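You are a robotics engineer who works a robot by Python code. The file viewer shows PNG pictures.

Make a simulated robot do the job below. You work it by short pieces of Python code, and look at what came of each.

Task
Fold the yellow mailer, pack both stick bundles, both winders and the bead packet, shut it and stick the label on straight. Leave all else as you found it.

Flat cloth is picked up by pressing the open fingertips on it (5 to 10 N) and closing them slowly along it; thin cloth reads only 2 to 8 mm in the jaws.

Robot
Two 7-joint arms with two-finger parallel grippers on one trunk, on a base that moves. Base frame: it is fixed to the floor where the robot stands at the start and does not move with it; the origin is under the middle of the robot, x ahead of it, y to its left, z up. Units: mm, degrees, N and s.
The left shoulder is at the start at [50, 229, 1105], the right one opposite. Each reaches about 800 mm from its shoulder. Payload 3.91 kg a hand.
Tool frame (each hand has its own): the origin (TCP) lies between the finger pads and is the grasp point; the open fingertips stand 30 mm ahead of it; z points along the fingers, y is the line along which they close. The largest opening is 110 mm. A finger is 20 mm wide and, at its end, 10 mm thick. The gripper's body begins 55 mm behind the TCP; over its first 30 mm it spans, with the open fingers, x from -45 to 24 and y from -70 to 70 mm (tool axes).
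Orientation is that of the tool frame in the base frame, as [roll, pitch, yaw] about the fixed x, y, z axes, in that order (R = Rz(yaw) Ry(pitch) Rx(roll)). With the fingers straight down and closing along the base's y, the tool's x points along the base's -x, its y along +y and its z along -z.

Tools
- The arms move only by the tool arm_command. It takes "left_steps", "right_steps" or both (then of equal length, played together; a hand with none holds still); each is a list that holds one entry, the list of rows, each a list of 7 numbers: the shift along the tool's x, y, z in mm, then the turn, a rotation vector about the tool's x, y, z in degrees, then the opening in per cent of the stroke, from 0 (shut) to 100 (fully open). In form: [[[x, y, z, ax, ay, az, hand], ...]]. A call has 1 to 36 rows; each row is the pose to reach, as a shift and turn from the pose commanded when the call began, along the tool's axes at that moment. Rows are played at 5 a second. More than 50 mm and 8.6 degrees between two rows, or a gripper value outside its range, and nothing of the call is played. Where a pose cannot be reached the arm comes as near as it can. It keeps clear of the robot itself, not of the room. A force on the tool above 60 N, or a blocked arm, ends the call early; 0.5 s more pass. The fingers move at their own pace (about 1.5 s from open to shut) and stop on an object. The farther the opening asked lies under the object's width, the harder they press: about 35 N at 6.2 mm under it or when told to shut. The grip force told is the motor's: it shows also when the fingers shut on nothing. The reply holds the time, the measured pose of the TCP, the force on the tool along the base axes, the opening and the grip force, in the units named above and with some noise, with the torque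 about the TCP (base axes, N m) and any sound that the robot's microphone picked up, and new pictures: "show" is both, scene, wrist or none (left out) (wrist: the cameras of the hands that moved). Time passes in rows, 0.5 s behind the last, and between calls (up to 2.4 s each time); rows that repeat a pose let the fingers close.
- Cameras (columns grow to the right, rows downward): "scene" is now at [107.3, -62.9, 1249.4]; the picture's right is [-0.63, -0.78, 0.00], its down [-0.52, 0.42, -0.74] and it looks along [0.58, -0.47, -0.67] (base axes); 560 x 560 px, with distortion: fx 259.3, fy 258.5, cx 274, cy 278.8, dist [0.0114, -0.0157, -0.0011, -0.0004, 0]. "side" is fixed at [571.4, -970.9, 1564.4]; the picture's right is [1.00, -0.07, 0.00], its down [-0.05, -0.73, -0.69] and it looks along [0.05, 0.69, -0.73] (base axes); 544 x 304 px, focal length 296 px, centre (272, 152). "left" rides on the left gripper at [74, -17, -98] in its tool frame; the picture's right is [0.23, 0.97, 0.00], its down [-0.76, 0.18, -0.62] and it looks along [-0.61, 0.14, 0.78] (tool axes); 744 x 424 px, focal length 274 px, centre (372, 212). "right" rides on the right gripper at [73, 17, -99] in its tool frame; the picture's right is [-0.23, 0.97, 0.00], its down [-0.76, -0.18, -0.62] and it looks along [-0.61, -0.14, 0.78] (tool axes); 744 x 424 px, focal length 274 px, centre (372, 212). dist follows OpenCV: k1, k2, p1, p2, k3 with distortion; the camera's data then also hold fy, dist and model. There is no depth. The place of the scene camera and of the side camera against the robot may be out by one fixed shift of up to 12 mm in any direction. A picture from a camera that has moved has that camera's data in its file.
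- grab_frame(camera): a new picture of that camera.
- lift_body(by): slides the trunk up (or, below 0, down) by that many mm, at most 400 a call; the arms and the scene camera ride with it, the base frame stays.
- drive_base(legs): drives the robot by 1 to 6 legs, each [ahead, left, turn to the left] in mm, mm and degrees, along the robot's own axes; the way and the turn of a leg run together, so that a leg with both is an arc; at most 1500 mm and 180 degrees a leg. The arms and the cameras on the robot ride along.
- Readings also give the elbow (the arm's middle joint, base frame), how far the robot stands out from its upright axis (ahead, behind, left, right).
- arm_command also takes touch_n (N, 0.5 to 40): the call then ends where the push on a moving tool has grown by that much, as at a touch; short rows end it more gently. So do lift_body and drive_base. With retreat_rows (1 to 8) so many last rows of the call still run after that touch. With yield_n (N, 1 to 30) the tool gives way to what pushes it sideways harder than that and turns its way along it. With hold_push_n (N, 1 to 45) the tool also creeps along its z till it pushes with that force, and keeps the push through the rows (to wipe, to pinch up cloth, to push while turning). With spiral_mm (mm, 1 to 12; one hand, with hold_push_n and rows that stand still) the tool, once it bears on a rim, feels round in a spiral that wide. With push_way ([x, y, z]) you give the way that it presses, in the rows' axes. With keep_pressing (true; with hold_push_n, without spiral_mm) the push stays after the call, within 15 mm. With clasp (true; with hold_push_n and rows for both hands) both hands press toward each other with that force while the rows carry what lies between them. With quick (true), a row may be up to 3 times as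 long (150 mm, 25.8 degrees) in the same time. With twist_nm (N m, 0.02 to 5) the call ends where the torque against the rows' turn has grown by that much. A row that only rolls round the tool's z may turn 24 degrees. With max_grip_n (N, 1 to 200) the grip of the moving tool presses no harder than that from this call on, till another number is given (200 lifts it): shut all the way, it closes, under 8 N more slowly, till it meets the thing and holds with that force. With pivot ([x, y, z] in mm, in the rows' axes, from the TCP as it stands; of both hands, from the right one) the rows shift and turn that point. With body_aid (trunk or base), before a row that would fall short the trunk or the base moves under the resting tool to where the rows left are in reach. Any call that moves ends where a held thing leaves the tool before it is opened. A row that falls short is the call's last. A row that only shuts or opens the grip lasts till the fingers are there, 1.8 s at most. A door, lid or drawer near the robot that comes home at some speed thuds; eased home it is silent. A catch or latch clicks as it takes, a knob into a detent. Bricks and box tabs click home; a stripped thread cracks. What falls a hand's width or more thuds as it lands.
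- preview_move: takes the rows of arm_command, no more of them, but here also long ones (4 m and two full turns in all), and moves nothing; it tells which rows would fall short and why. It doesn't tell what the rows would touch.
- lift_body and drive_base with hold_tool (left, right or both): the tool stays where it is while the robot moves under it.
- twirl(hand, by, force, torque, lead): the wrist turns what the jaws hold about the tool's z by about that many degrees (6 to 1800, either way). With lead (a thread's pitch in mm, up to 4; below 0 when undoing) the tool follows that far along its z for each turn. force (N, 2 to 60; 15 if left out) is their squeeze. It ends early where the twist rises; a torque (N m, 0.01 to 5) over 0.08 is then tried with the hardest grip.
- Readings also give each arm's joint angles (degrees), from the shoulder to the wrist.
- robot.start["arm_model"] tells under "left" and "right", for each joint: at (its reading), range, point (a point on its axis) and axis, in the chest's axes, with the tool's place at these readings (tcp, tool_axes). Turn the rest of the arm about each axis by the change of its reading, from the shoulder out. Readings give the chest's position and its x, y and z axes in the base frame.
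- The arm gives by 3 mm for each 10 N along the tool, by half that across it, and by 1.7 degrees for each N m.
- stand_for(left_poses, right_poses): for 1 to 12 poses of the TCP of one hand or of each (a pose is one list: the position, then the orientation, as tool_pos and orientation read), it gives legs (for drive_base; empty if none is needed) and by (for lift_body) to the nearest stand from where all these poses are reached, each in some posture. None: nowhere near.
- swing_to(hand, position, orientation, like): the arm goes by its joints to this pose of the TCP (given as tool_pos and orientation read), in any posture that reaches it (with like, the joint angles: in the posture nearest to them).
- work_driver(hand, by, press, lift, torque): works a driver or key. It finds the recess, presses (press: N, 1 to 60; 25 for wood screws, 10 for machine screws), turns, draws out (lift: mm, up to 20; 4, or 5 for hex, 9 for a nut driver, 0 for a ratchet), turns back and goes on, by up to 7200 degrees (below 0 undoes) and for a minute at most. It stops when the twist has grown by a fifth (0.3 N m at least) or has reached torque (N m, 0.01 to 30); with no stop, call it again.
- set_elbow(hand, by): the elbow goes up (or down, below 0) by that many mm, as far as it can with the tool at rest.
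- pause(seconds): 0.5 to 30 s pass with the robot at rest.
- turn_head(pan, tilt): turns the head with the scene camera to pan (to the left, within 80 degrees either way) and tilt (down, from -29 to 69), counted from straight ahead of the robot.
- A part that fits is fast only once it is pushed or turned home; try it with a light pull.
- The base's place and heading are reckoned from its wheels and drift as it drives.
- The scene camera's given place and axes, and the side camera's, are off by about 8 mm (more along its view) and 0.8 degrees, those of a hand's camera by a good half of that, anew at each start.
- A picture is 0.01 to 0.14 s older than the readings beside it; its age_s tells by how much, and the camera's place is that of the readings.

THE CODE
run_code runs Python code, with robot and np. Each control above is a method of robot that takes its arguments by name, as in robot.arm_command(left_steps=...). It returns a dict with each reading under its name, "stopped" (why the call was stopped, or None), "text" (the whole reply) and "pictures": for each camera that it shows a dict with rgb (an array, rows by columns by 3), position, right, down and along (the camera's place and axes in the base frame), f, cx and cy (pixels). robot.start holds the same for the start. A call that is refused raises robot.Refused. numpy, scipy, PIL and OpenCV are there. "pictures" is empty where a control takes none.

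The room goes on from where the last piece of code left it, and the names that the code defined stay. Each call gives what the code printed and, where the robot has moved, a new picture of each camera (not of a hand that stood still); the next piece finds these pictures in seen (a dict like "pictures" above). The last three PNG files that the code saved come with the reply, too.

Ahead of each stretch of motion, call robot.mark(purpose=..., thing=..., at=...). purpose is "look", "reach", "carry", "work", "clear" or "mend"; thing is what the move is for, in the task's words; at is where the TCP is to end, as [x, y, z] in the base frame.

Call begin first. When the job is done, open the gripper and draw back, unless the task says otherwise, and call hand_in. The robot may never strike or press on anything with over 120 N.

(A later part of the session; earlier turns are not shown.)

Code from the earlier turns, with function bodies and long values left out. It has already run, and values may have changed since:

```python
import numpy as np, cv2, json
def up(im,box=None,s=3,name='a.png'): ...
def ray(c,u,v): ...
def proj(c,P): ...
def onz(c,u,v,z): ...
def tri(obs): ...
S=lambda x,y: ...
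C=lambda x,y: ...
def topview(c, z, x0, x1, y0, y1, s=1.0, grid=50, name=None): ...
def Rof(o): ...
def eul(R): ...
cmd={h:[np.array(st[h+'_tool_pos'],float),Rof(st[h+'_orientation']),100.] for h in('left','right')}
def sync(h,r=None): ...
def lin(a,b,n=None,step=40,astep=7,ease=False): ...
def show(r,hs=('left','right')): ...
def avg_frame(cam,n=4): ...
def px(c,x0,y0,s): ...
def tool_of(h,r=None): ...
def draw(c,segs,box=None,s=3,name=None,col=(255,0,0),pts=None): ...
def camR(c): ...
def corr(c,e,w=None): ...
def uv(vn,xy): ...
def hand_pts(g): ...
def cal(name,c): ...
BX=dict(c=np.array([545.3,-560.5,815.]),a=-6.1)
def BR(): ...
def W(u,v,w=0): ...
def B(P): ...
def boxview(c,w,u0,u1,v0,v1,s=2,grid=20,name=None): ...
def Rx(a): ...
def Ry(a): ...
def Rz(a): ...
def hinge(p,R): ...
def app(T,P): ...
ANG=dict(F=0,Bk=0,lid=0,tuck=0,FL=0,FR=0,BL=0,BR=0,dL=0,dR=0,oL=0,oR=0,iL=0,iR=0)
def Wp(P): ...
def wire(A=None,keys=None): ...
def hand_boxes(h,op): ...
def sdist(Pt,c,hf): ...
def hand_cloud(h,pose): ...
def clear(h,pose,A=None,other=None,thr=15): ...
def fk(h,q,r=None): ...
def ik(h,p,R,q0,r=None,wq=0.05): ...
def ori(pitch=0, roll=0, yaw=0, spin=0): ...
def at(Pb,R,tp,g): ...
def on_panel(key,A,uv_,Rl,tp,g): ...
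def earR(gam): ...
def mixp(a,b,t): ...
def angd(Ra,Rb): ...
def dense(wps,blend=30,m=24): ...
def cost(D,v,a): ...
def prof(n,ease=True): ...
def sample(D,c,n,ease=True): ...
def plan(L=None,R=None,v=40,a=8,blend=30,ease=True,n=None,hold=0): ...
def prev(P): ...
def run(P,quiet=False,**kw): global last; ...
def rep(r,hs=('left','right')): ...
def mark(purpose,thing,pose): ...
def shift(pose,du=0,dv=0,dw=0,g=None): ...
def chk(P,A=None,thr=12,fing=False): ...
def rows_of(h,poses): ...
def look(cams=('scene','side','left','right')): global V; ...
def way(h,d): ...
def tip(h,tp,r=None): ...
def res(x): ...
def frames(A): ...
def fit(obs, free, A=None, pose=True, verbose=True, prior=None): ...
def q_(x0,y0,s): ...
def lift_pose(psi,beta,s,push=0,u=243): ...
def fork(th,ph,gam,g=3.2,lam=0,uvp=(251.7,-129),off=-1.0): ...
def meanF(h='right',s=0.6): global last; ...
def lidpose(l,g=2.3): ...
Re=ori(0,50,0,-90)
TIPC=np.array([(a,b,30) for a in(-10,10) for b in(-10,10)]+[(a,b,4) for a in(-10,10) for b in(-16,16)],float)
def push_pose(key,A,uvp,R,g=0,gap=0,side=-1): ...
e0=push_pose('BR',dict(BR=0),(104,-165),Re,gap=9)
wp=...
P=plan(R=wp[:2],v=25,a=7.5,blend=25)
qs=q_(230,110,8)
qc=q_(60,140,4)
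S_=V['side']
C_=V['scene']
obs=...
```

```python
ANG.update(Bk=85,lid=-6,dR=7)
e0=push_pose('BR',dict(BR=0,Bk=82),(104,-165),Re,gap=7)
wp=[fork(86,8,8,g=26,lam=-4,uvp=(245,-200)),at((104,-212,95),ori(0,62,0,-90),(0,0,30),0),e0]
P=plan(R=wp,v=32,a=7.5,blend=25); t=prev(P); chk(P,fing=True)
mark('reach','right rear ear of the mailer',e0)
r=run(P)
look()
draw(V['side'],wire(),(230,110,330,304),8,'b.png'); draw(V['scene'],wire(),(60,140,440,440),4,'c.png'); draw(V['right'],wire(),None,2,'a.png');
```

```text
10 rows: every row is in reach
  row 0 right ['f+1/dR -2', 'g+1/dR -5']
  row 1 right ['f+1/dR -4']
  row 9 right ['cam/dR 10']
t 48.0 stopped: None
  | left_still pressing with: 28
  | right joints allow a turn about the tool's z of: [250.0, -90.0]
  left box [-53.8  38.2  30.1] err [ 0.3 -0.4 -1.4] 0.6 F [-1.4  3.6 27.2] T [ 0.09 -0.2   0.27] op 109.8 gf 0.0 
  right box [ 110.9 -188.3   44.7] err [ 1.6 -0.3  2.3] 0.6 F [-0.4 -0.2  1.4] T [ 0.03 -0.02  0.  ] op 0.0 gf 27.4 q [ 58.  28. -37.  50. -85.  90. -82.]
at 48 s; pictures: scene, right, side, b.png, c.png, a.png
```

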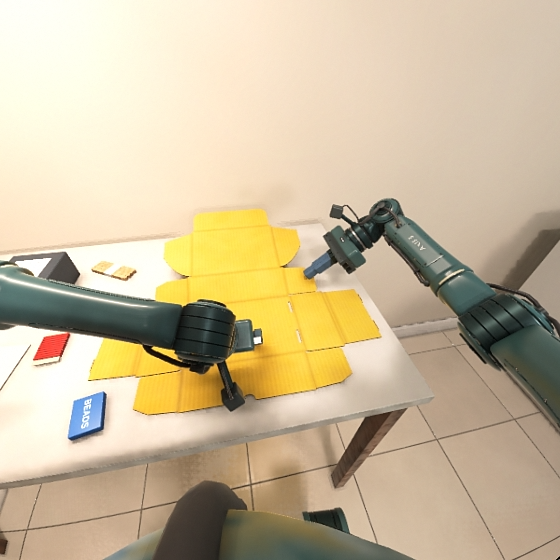

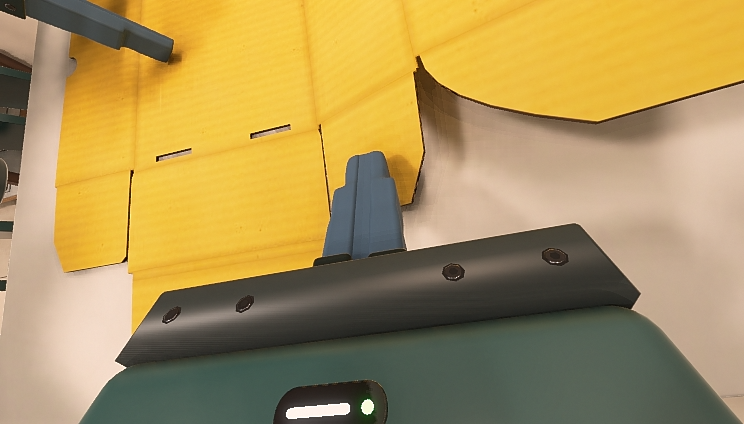

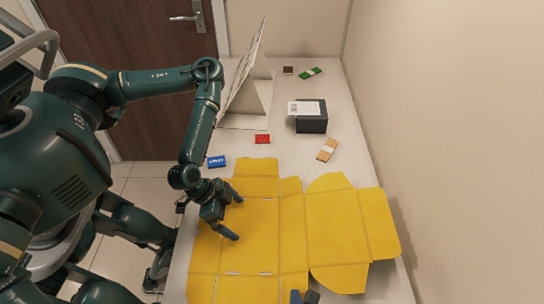

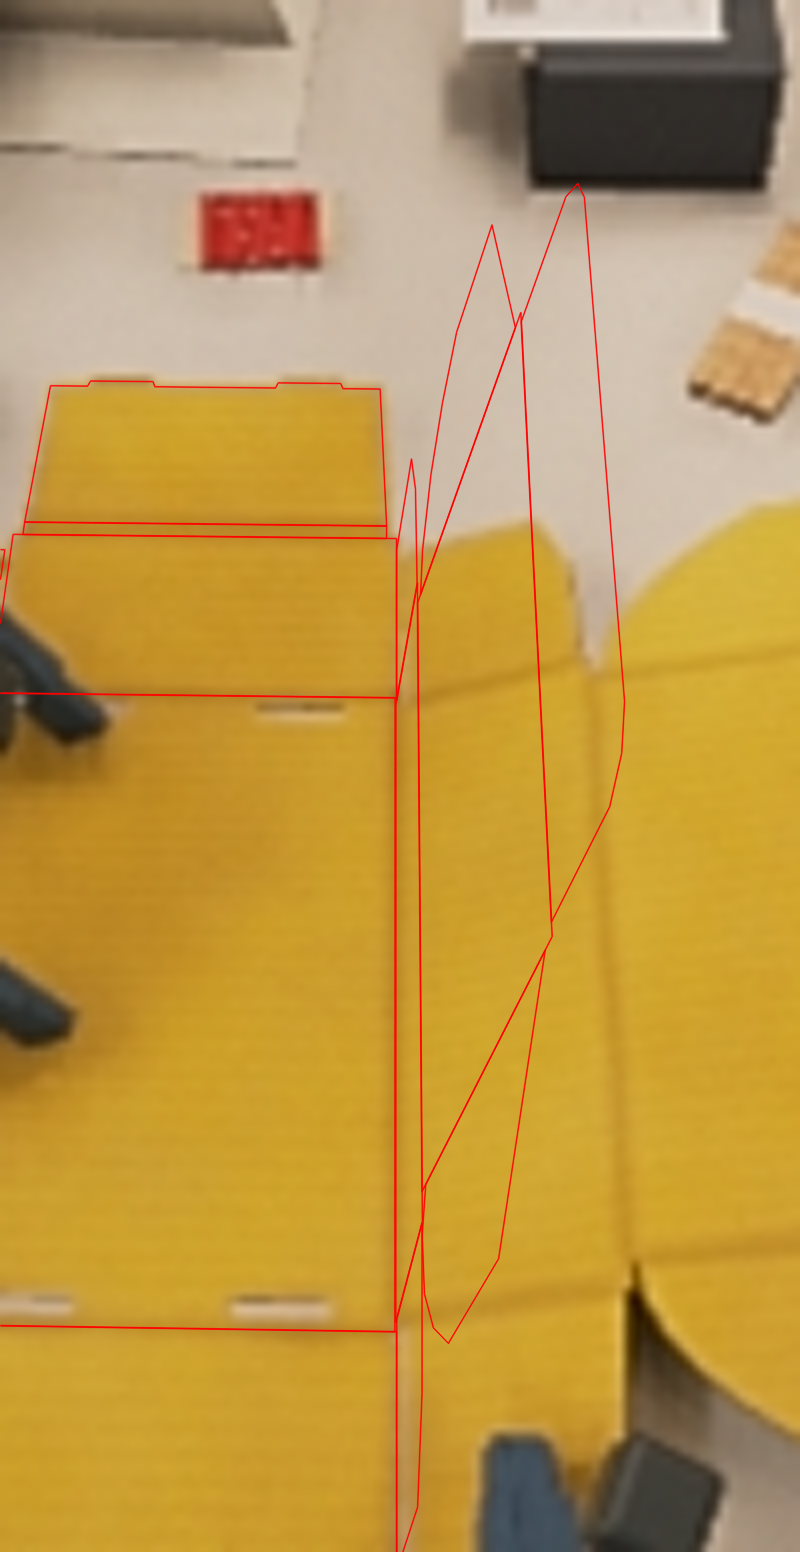

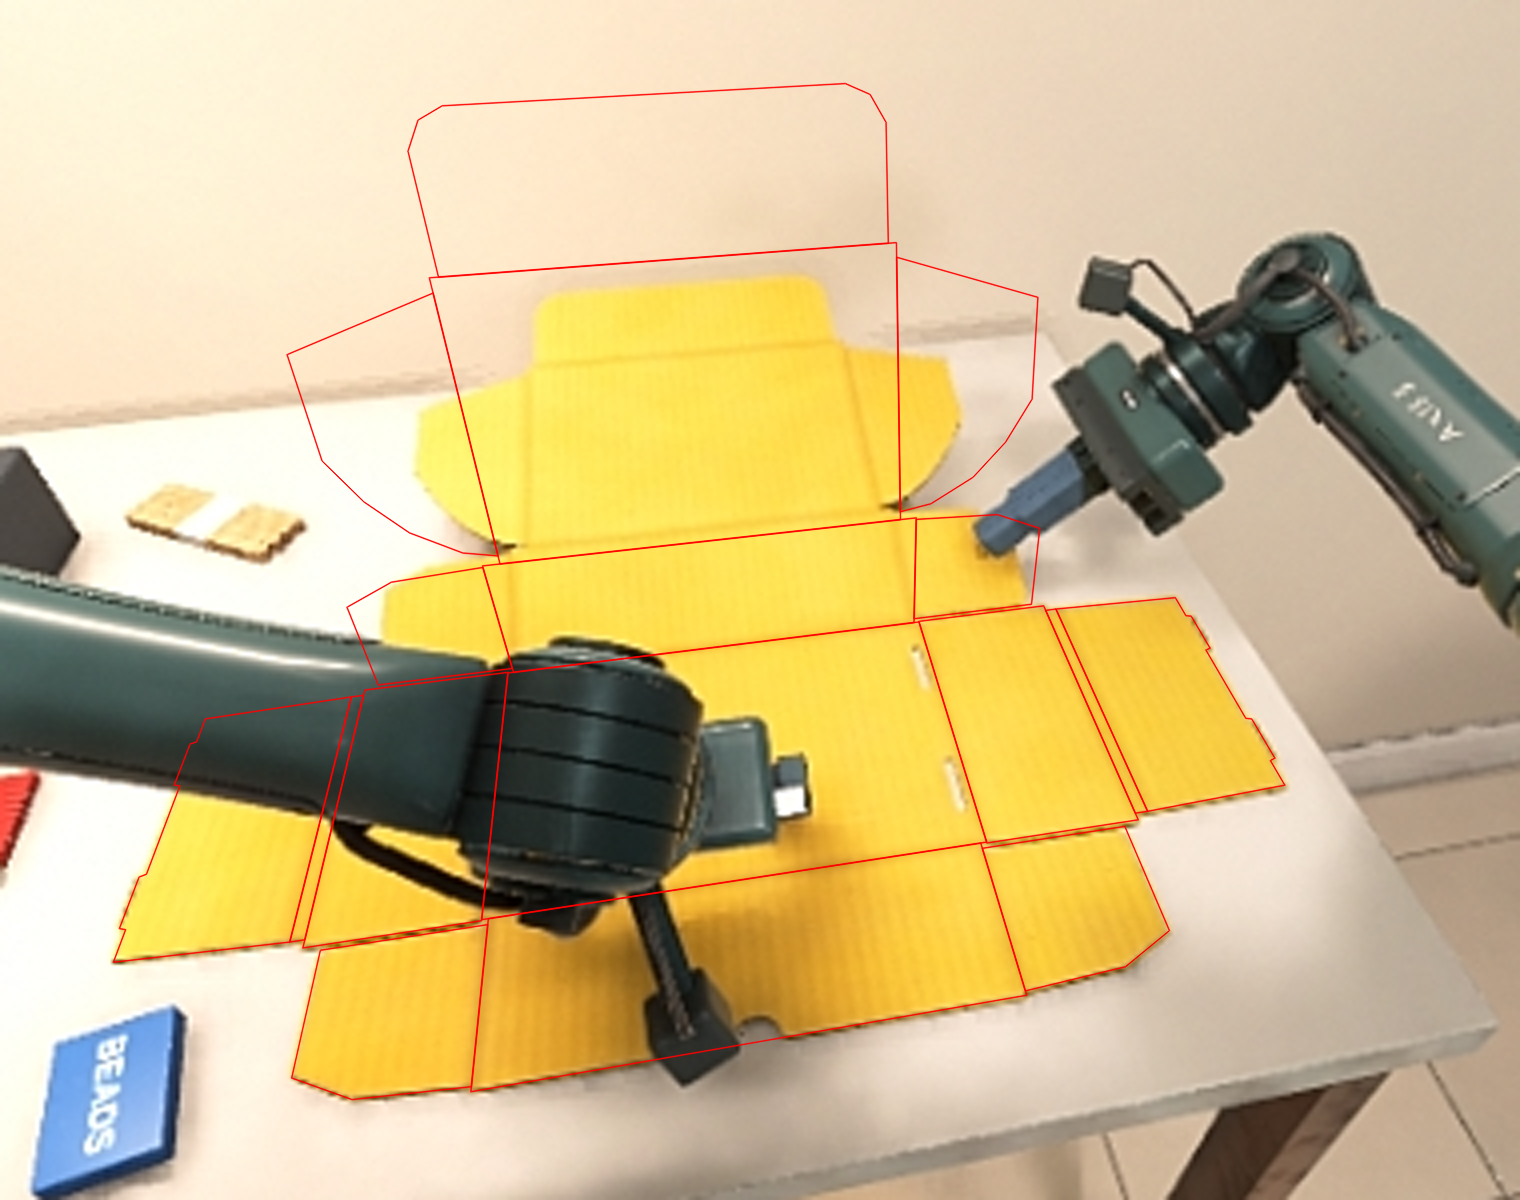

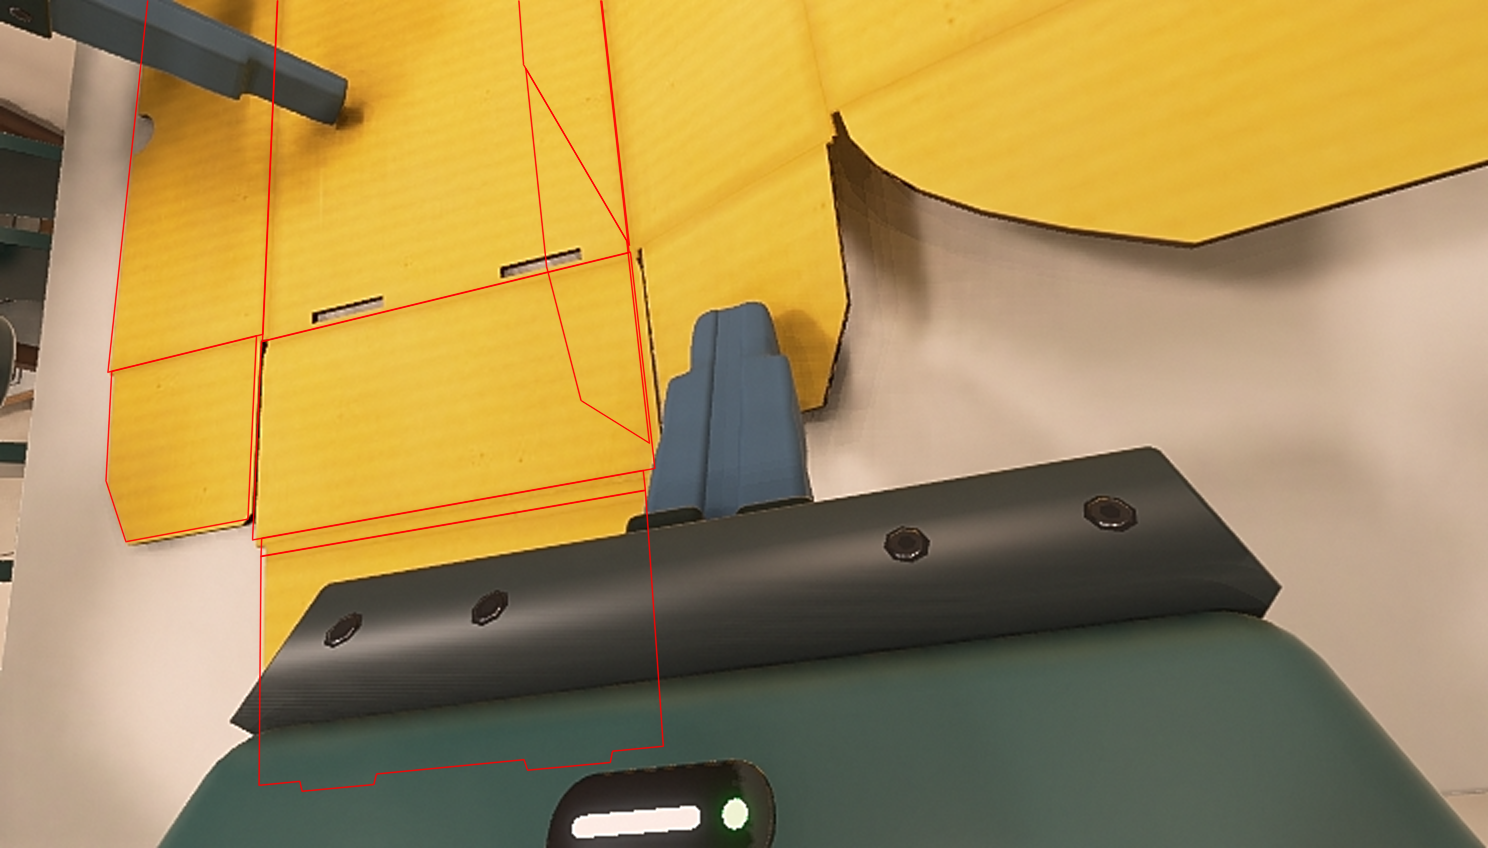

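```python
meanF(s=1.5)
qs=q_(230,110,8); qc=q_(60,140,4); S_=V['side']; C_=V['scene']; R_=V['right']; q=q_(0,0,2)
obs=[(S_,'BL',(134.7,187),qs(533,520)),(C_,'dL',(271.5,175),qc(419,412)),(C_,'lid',(301,106.3),qc(528,367)),(C_,'lid',(301,-106.3),qc(843,340)),(C_,'dR',(271.5,-175),qc(945,358)),(C_,'iL',(-70,275.3),qc(114,963)),(C_,'iR',(-70,-275.3),qc(1285,786)),
(R_,'BR',(134.7,-187),q(825,402)),(R_,'BR',(147.5,-161),q(847,300)),(R_,'Bk',(151,-115),q(829,143)),(R_,'dR',(218,-175),q(1197,243)),(R_,'FR',(-134.7,-187),q(126,542))]
fit(obs,['Bk','lid','dR','BR'],dict(Bk=20))
```

```text
mean F [0.34 0.24 0.99] T [ 0.03 -0.02  0.02] op 0.0 27.1
shift [ 1.8 -1.1] turn -0.13 {'Bk': np.float64(21.2), 'lid': np.float64(-5.7), 'dR': np.float64(3.7), 'BR': np.float64(-2.1)} res [1.  0.6 0.6 0.2 0.6 1.6 0.8 0.6 1.2 0.2 4.1 1. ]
at 49 s; pictures: scene, side
```

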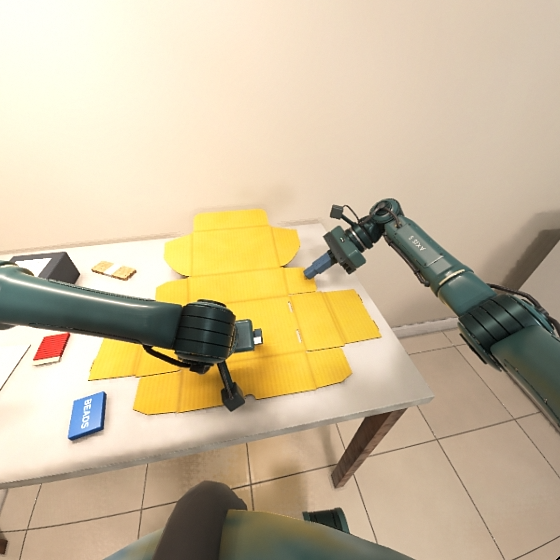

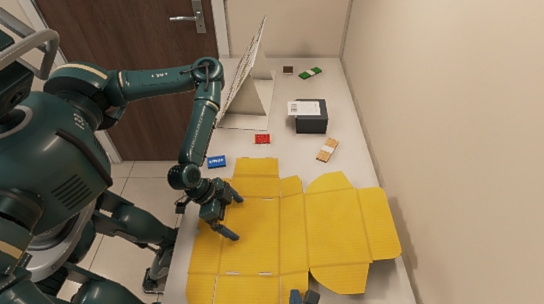

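```python
tg=at((108,-215,52),Re,(0,0,30),0)
P=plan(R=[tg],v=20); prev(P)
mark('mend','let the back wall of the mailer go',tg)
r=run(P); meanF(s=1.0)
look()
up(V['right']['rgb'],None,2,'a.png'); up(V['side']['rgb'],(230,110,420,304),6,'b.png')
```

```text
4 rows: every row is in reach
t 51.2 stopped: None
  | left_still pressing with: 28
  | right joints allow a turn about the tool's z of: [250.0, -80.0]
  left box [-53.8  38.2  30.1] err [ 0.3 -0.4 -1.4] 0.5 F [-1.7  2.6 27.5] T [ 0.1  -0.17  0.25] op 109.8 gf 0.1 
  right box [ 107.4 -238.6   75.1] err [-0.6 -0.6  3.8] 0.6 F [-0.3 -0.9  1.2] T [0.02 0.01 0.02] op 0.0 gf 27.6 q [ 60.  32. -36.  49. -82.  95. -83.]
mean F [ 0.05 -0.11 -0.21] T [ 0.01  0.03 -0.04] op 0.0 27.2
at 52 s; pictures: scene, right, side, a.png, b.png
```

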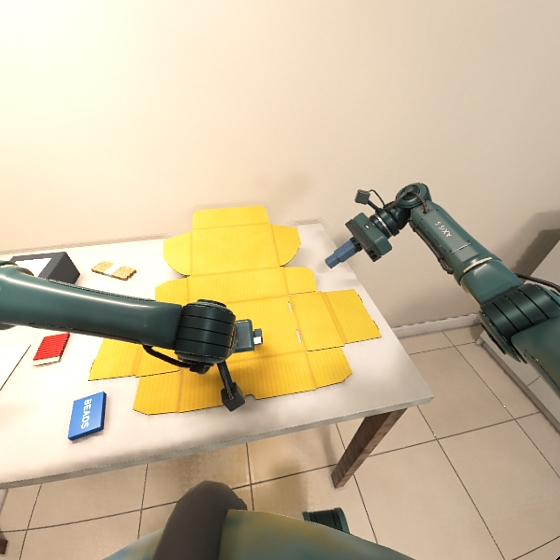

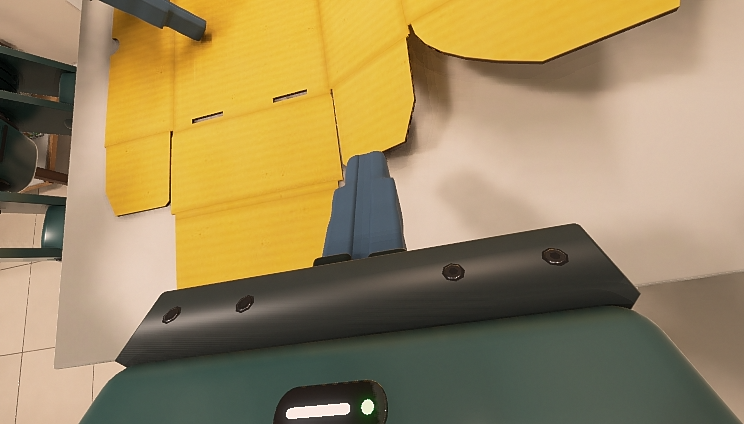

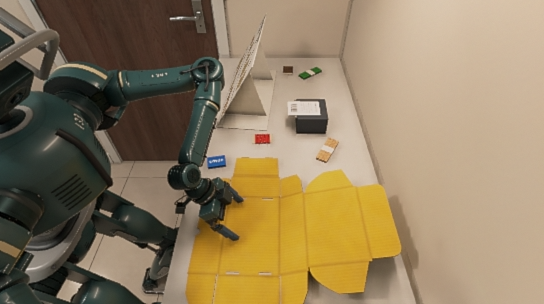

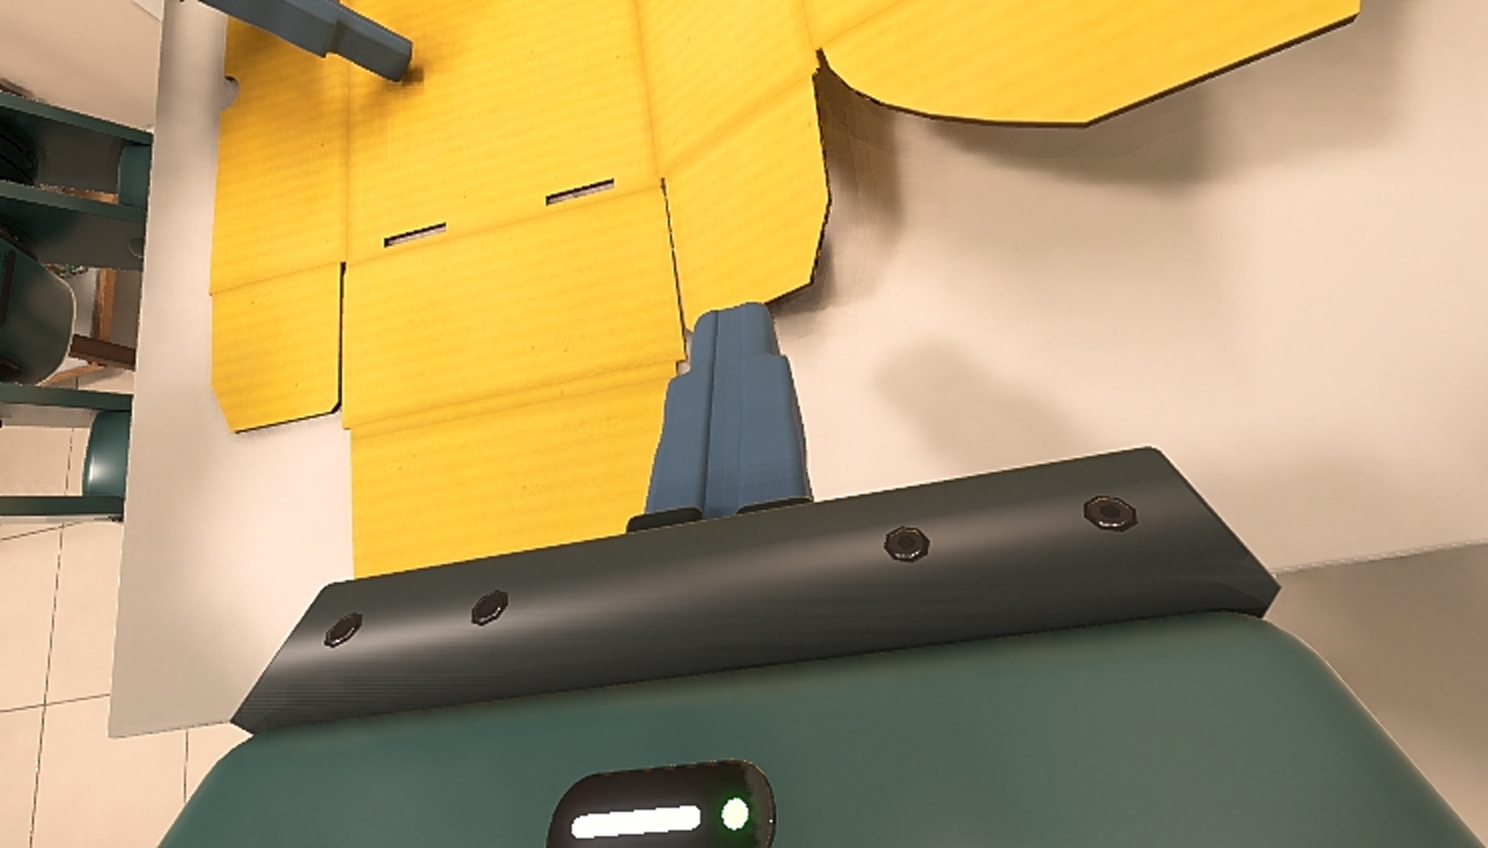

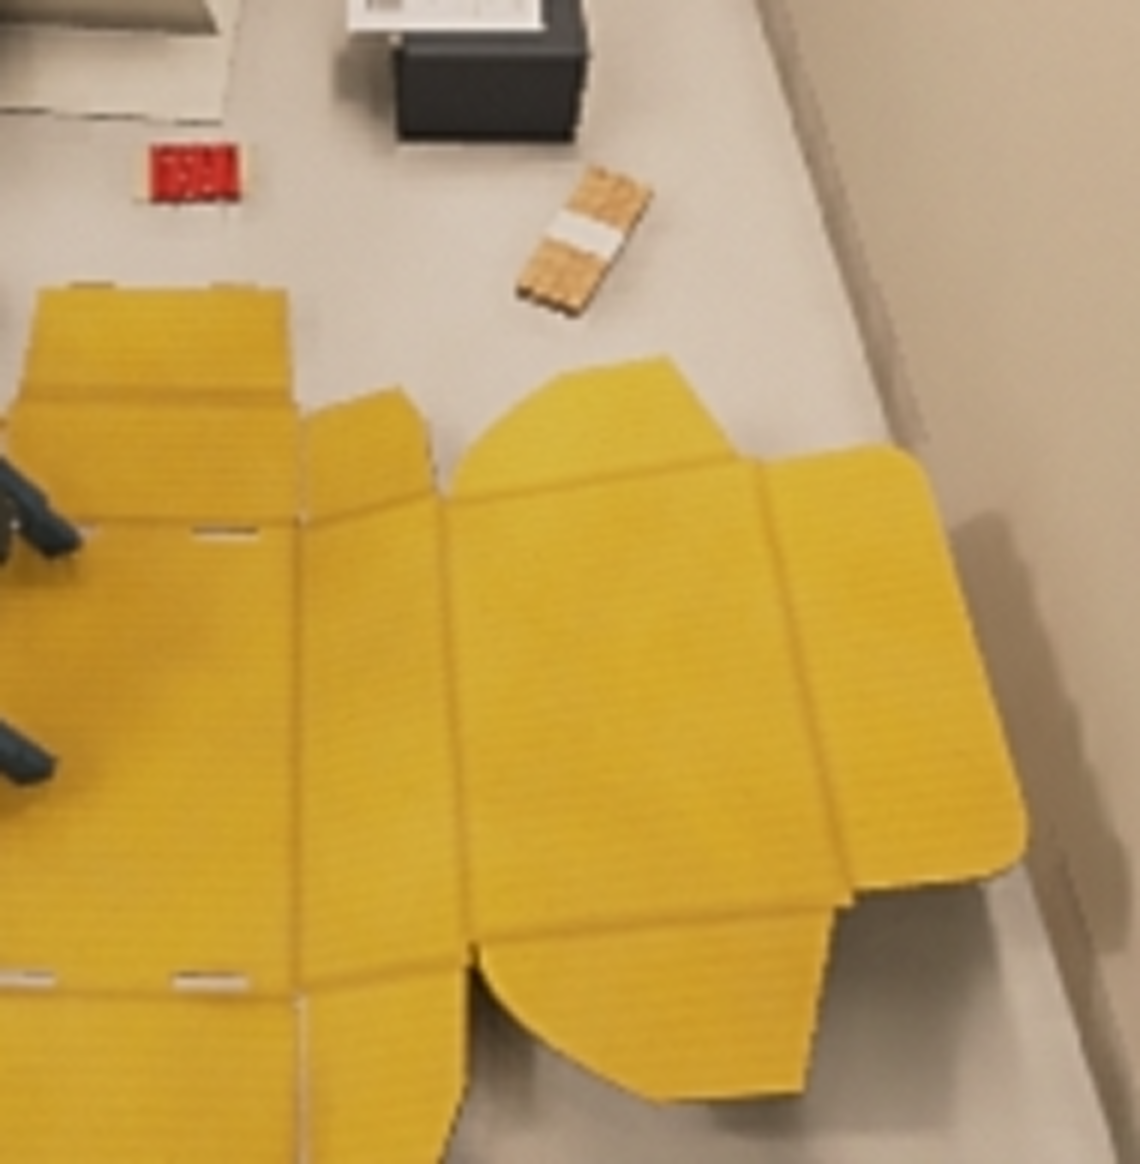

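```python
qs=q_(230,110,6); S_=V['side']; R_=V['right']; q=q_(0,0,2)
obs=[(S_,'BL',(134.7,187),qs(401,385)),(S_,'dL',(271.5,175),qs(667,354)),(S_,'lid',(301,-106.3),qs(852,906)),(S_,'dR',(271.5,-175),qs(804,1091)),(S_,'iL',(70,275.3),qs(287,289)),(S_,'iL',(-70,275.3),qs(39,288)),
(R_,'BR',(134.7,-187),q(812,282)),(R_,'BR',(147.5,-161),q(828,200)),(R_,'Bk',(151,-115),q(815,73)),(R_,'dR',(218,-175),q(1086,123)),(R_,'dR',(271.5,-175),q(1358,15)),(R_,'FR',(-134.7,-187),q(235,432)),(R_,'oR',(-76.7,-194.7),q(343,427)),(R_,'oR',(76.7,-194.7),q(685,359))]
fit(obs,['Bk','lid','dR','BR'],dict(Bk=20))
a=V['right']['rgb'].copy()
r=robot.pause(seconds=4); last=r
look(); b=V['right']['rgb']
def edge_row(im,col,r0,r1):
    y=(im[r0:r1,col-2:col+3,0].astype(float)-im[r0:r1,col-2:col+3,2]).mean(1); t=(y.max()+y.min())/2
    i=np.where((y[:-1]>t)&(y[1:]<=t))[0][0]; return r0+i+(y[i]-t)/(y[i]-y[i+1])
print([round(edge_row(im,620,10,60),2) for im in (a,b)])
```

```text
shift [ 1.4 -1.8] turn -0.03 {'Bk': np.float64(25.7), 'lid': np.float64(-9.5), 'dR': np.float64(4.3), 'BR': np.float64(-1.5)} res [0.5 0.6 0.2 0.8 0.8 0.5 0.4 1.9 0.4 0.7 0.2 0.8 0.7 1.1]
[np.float64(29.45), np.float64(29.59)]
at 56 s; pictures: scene, side
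```

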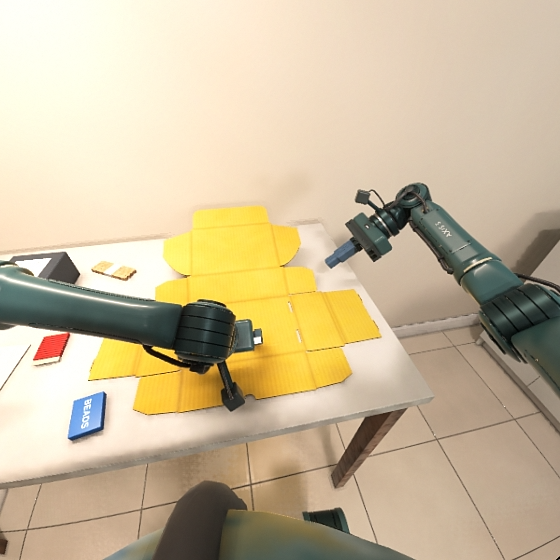

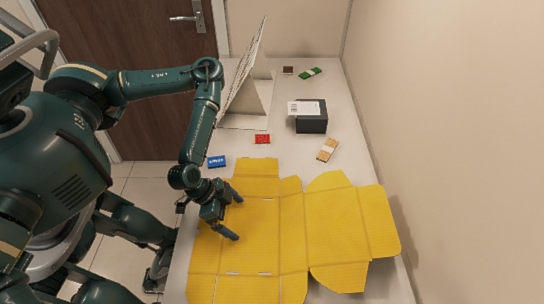

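```python
ANG.update(Bk=25.7,lid=-9.5,dR=4.3)
BX['c']=W(0.8,-0.8,0)
a1=fork(25.7,18,-22,g=42,lam=-9.5,uvp=(240,-192),off=-12)
a2=fork(25.7,18,-22,g=42,lam=-9.5,uvp=(248,-132),off=-9)
P=plan(R=[shift(a1,du=-40,dv=-25,dw=12),a1,a2],v=30,a=7.5,blend=25); prev(P); chk(P,fing=True)
print(B(a1[0]),B(a2[0]),BR().T@a2[1])
```

```text
17 rows: every row is in reach
  row 13 right ['body/table 7']
  row 14 right ['body/table 0']
  row 15 right ['body/table -4']
  row 16 right ['body/table -6']
[ 211.67 -217.97   76.81] [ 223.73 -159.98   63.97] [[ 0.86  0.27  0.44]
 [-0.36 -0.31  0.88]
 [ 0.37 -0.91 -0.17]]
at 56 s; pictures: scene, side
```

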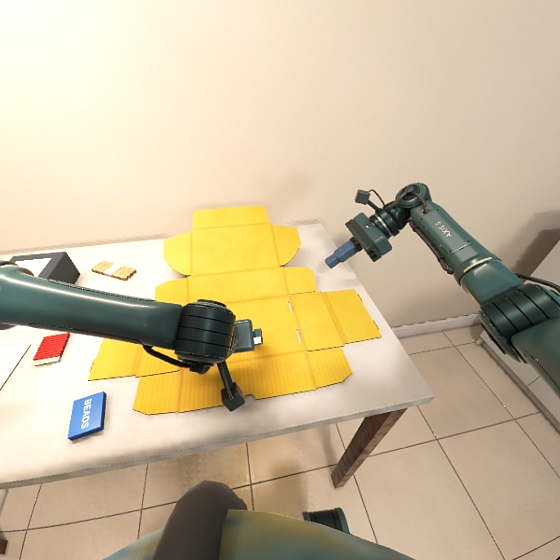

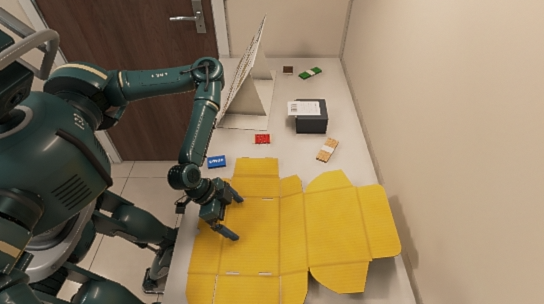

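```python
Ra=fork(25.7,33,-18,lam=-9.5)[1]
Ed=app(frames(ANG)['dR'],(241,-175,-3))[0]
a2=at(Ed,Ra,(0,21,-6),42); a1=at(Ed,Ra,(0,8,45),42)
P=plan(R=[shift(a1,du=-45,dv=-25,dw=10),a1,a2],v=30,a=7.5,blend=25); prev(P); chk(P,fing=True)
print(B(a1[0]),B(a2[0]),B(a2[0]+Ra@np.array([0,23,30])),B(a2[0]+Ra@np.array([0,-23,30])),Ed)
f1=fork(36,26,-15,g=5,lam=-6,uvp=(248,-131)); print(B(f1[0]),clear('right',f1,dict(Bk=36,dR=26,lid=-6)))
```

```text
16 rows: every row is in reach
  row 15 right ['g+1/dR 5']
[ 207.7  -206.57   84.51] [ 227.16 -158.81   74.01] [ 245.78 -147.41   43.15] [ 235.01 -122.35   80.2 ] [ 229.42 -175.03   59.57]
[ 202.71 -154.98  108.05] ['f-1/dR 2', 'g-1/dR 2', 'f+1/dR 4', 'g+1/dR 4']
at 56 s; pictures: scene, side
```

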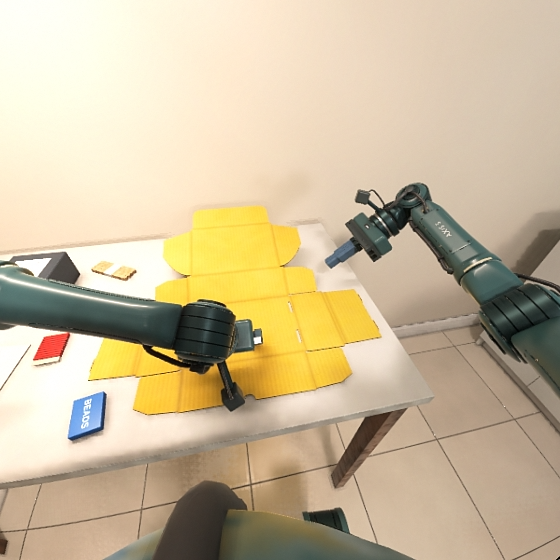

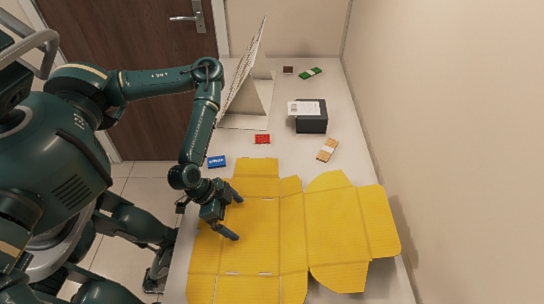

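```python
mark('mend','take the lid flap of the mailer again',a2)
r=run(P)
look(('right',)); draw(V['right'],wire(),None,2,'a.png')
kk=np.array([(36,26,-15,-6),(55,18,-10,-5),(75,10,-2,-5),(95,2,5,-6),(126,-10,7,-8)],float)
def fk2(t,g=4.6,**k): return fork(t,*[np.interp(t,kk[:,0],kk[:,i]) for i in(1,2)],g=g,lam=np.interp(t,kk[:,0],kk[:,3]),uvp=(248,-131),off=-1.5)
wp=[fk2(t) for t in np.linspace(36,126,19)]
P=plan(R=wp,v=22,a=7.5,blend=0); prev(P)
print(clear('left',tuple(cmd['left']),dict(Bk=122,lid=3,dR=-10),P['right'][-1],50))
```

```text
t 59.8 stopped: None
  | left_still pressing with: 28
  | right joints allow a turn about the tool's z of: [180.0, -150.0]
  left box [-54.6  38.9  30.1] err [ 0.3 -0.5 -1.4] 0.5 F [-2.   2.7 28.2] T [ 0.14 -0.15  0.25] op 109.8 gf 0.0 
  right box [ 225.8 -156.5   76. ] err [-1.4  2.3  2. ] 0.6 F [-0.3  0.2 -0.1] T [ 0.02 -0.01 -0.02] op 45.8 gf 0.1 q [ 63.  18. -32.  33. -82.  64. -14.]
18 rows: every row is in reach
['f-1/base 2', 'f+1/base 1', 'body/lid 39', 'cyl/lid 42', 'wr/lid 35', 'body/tuck 40', 'cyl/tuck 40', 'wr/tuck 27', 'body/dL 39', 'cyl/dL 49', 'wr/dL 41', 'cam/table 50']
at 60 s; pictures: scene, right, side, a.png
```

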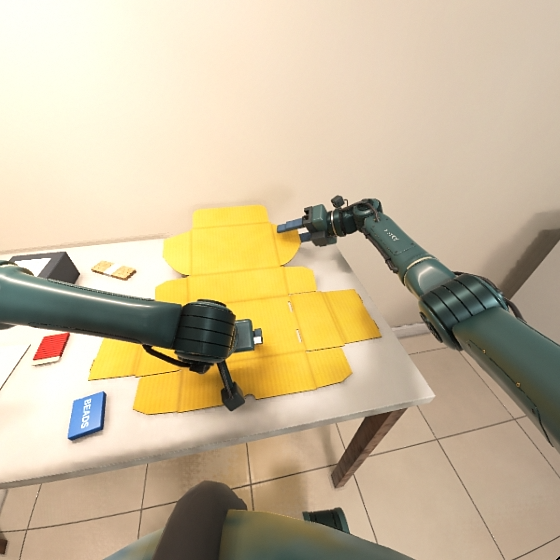

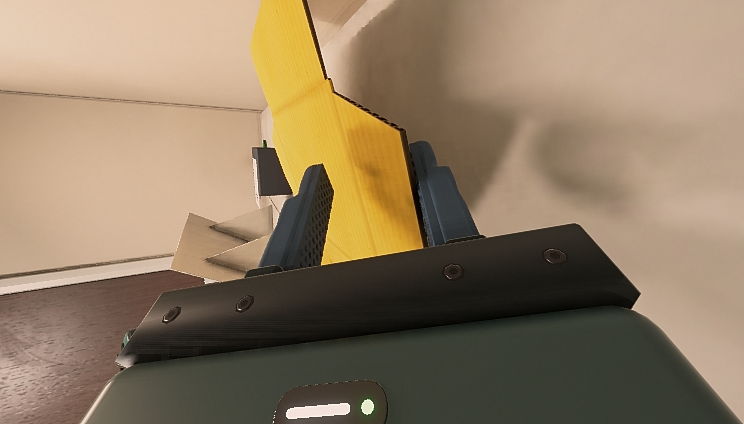

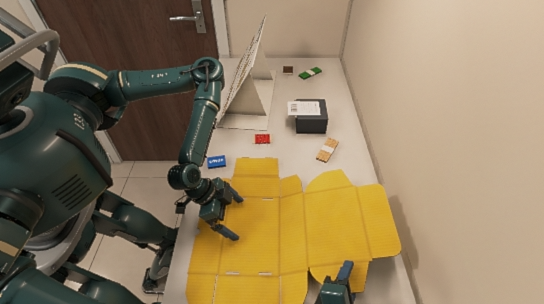

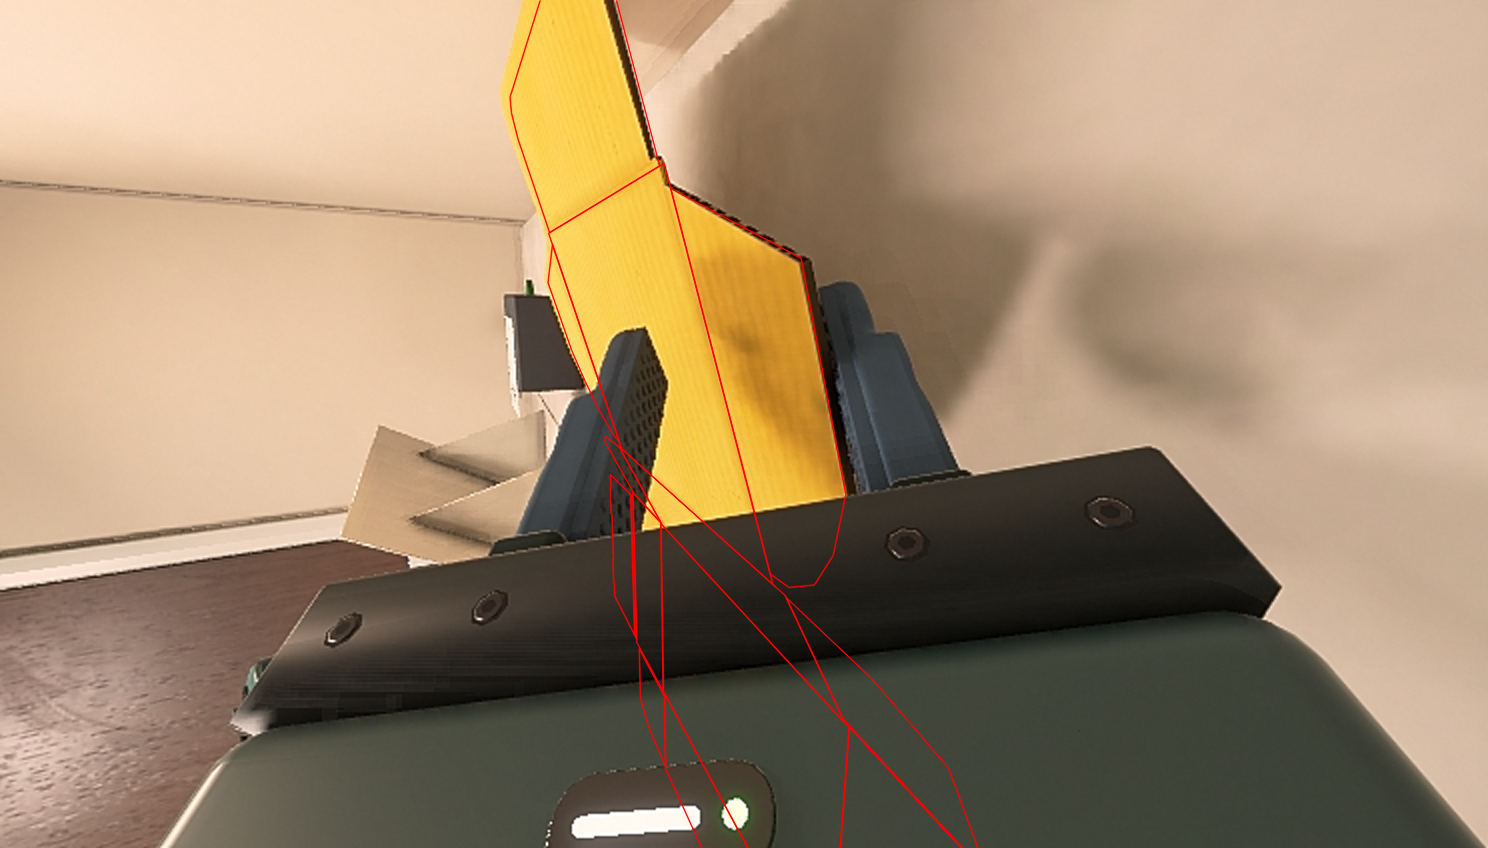

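```python
mark('work','fold the back wall of the mailer past upright to set the crease',P['right'][-1])
r=run(P); meanF(s=1.0)
ANG.update(Bk=122,lid=2,dR=-10)
look()
draw(V['side'],wire(),(170,110,330,304),6,'b.png'); draw(V['right'],wire(),None,2,'a.png');
```

```text
t 63.9 stopped: None
  | left_still pressing with: 28
  | right joints allow a turn about the tool's z of: [290.0, -80.0]
  left box [-52.9  39.4  30.8] err [ 2.   0.1 -0.7] 0.5 F [-1.2  2.5 28.2] T [ 0.16 -0.14  0.24] op 109.8 gf 0.1 
  right box [  -4.1 -160.1  158.1] err [ 0.8 -0.4  3.9] 0.4 F [-0.3 -2.1  1.8] T [ 0.04 -0.02 -0.08] op 4.6 gf 2.2 q [ 35.  30. -10.  86. -66.  94. -92.]
mean F [ 0.25 -1.71  1.91] T [ 0.07 -0.08 -0.05] op 4.5 1.8
at 65 s; pictures: scene, right, side, b.png, a.png
```

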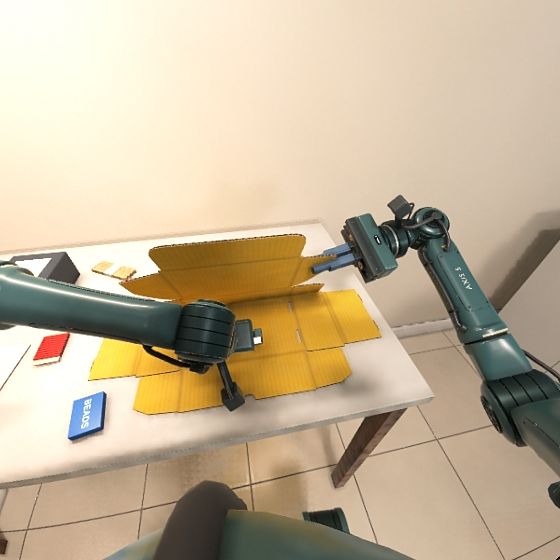

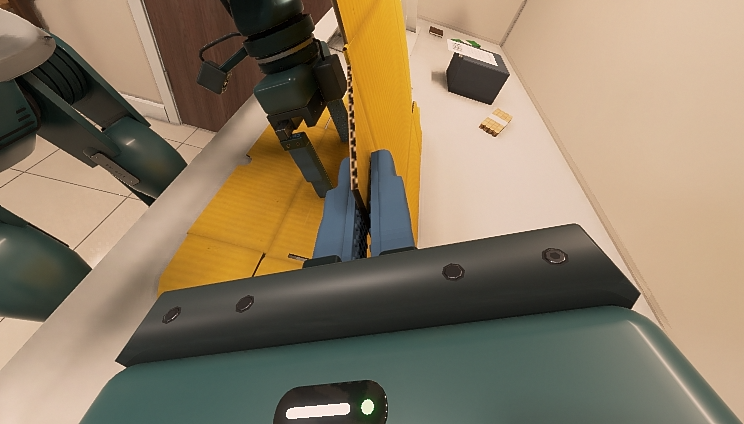

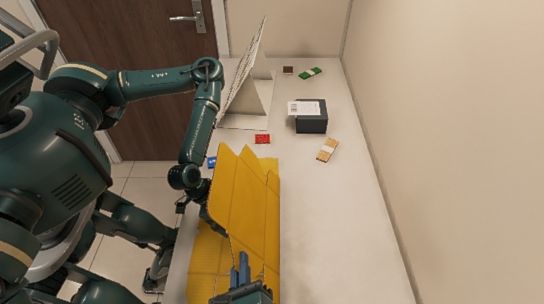

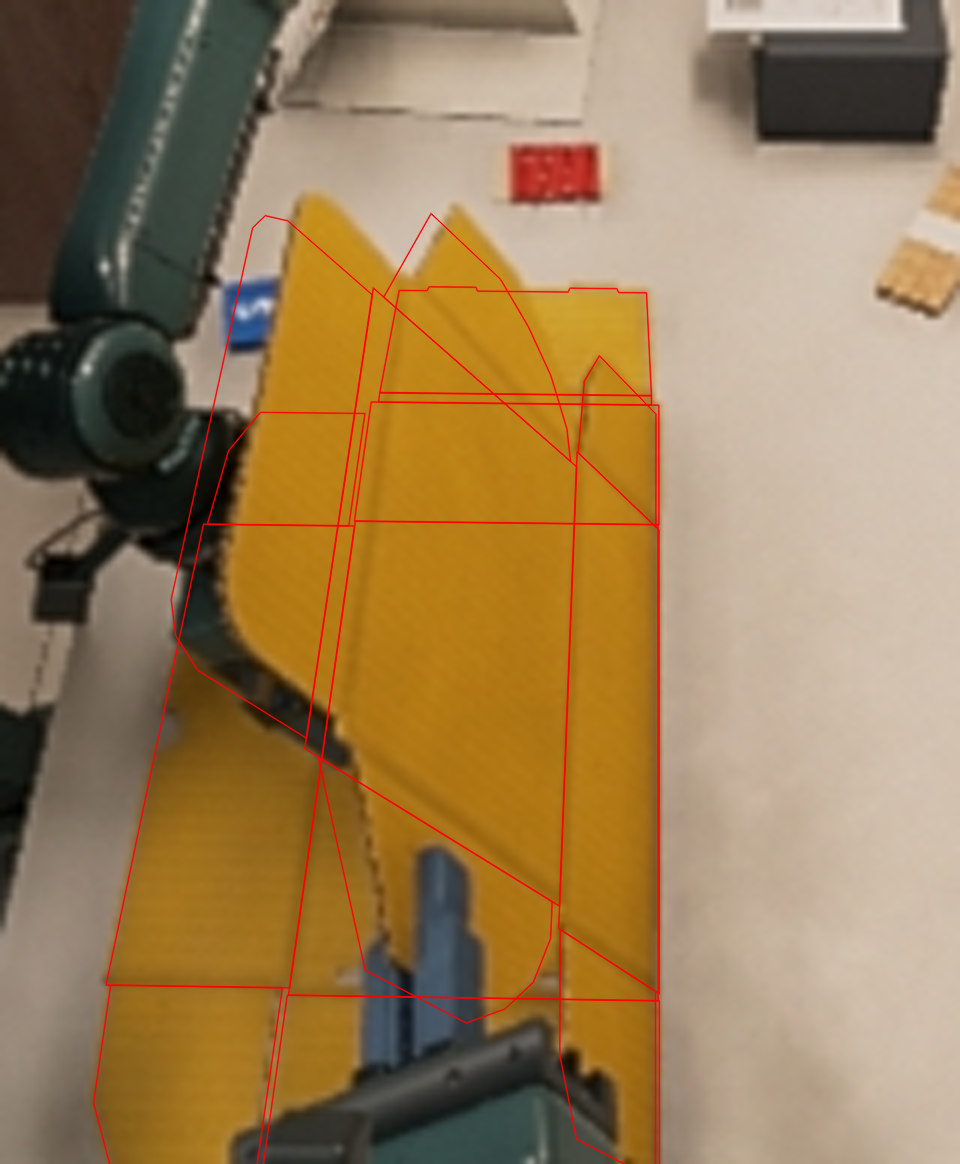

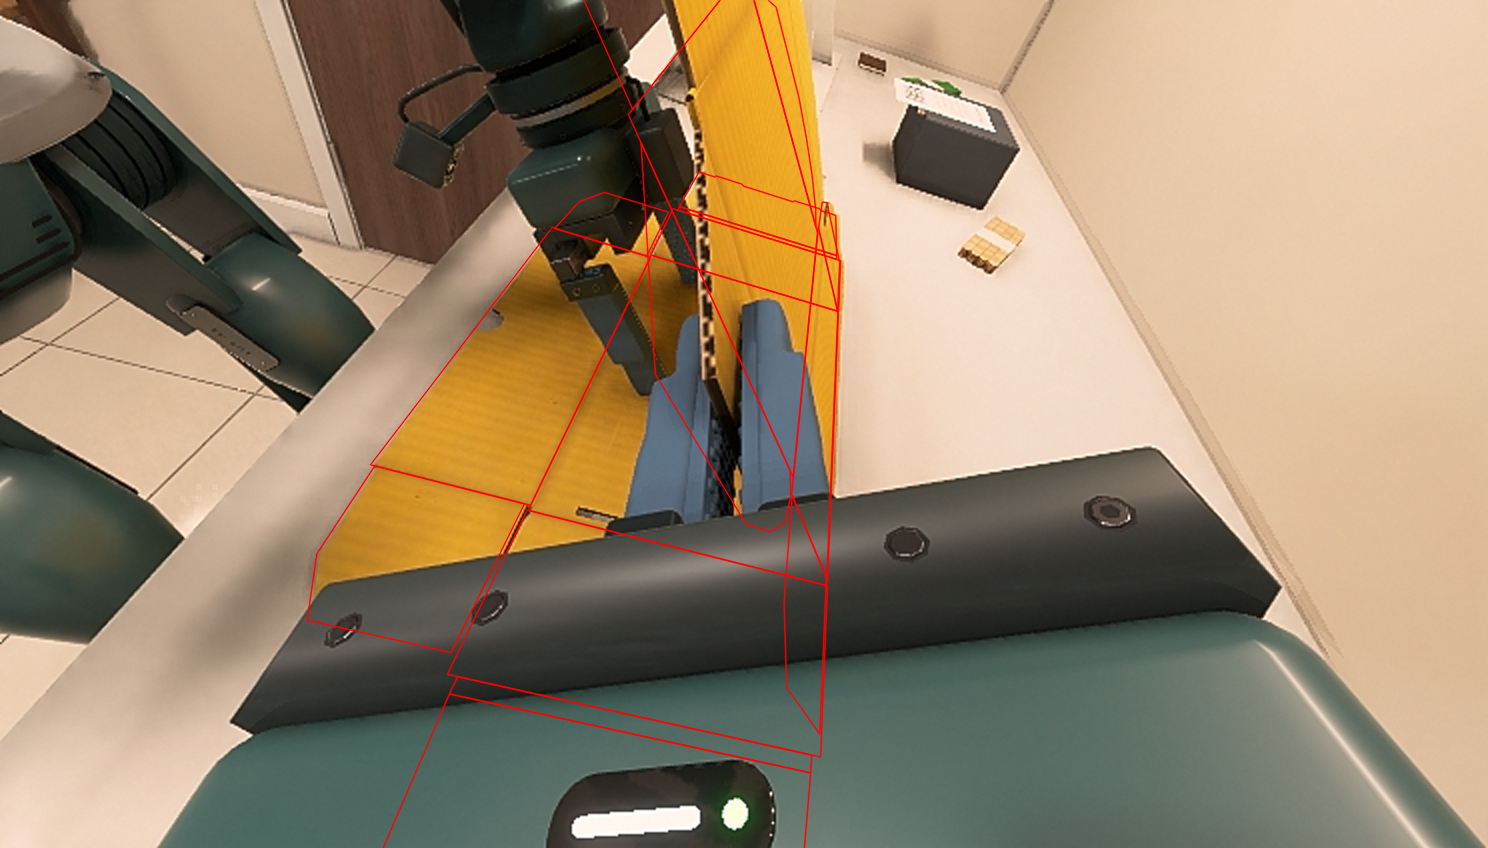

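```python
wp=[fork(112,-4,7,g=22,lam=-5,uvp=(248,-131)),fork(101,0,7,g=62,lam=-3,uvp=(248,-131))]
P=plan(R=wp,v=12,a=7,blend=10); prev(P)
mark('clear','mailer lid flap',P['right'][-1])
r=run(P); meanF(s=1.5)
ANG.update(Bk=90,lid=-3,dR=4)
look()
draw(V['side'],wire(),(230,110,330,304),8,'b.png'); draw(V['right'],wire(),None,2,'a.png');
```

```text
8 rows: every row is in reach
t 66.7 stopped: None
  | left_still pressing with: 28
  | right joints allow a turn about the tool's z of: [270.0, -100.0]
  left box [-52.9  39.4  30.8] err [ 2.   0.1 -0.7] 0.5 F [-1.   3.3 27.6] T [ 0.13 -0.13  0.21] op 109.8 gf 0.0 
  right box [  50.8 -160.3  175.6] err [1.5 0.5 2.7] 0.6 F [ 0.2 -0.3  0. ] T [ 0.04  0.01 -0.05] op 68.8 gf 0.0 q [ 42.  28. -13.  76. -66.  88. -74.]
mean F [ 0.32 -0.18  0.32] T [ 0.   -0.01  0.  ] op 68.8 0.4
at 68 s; pictures: scene, right, side, b.png, a.png
```

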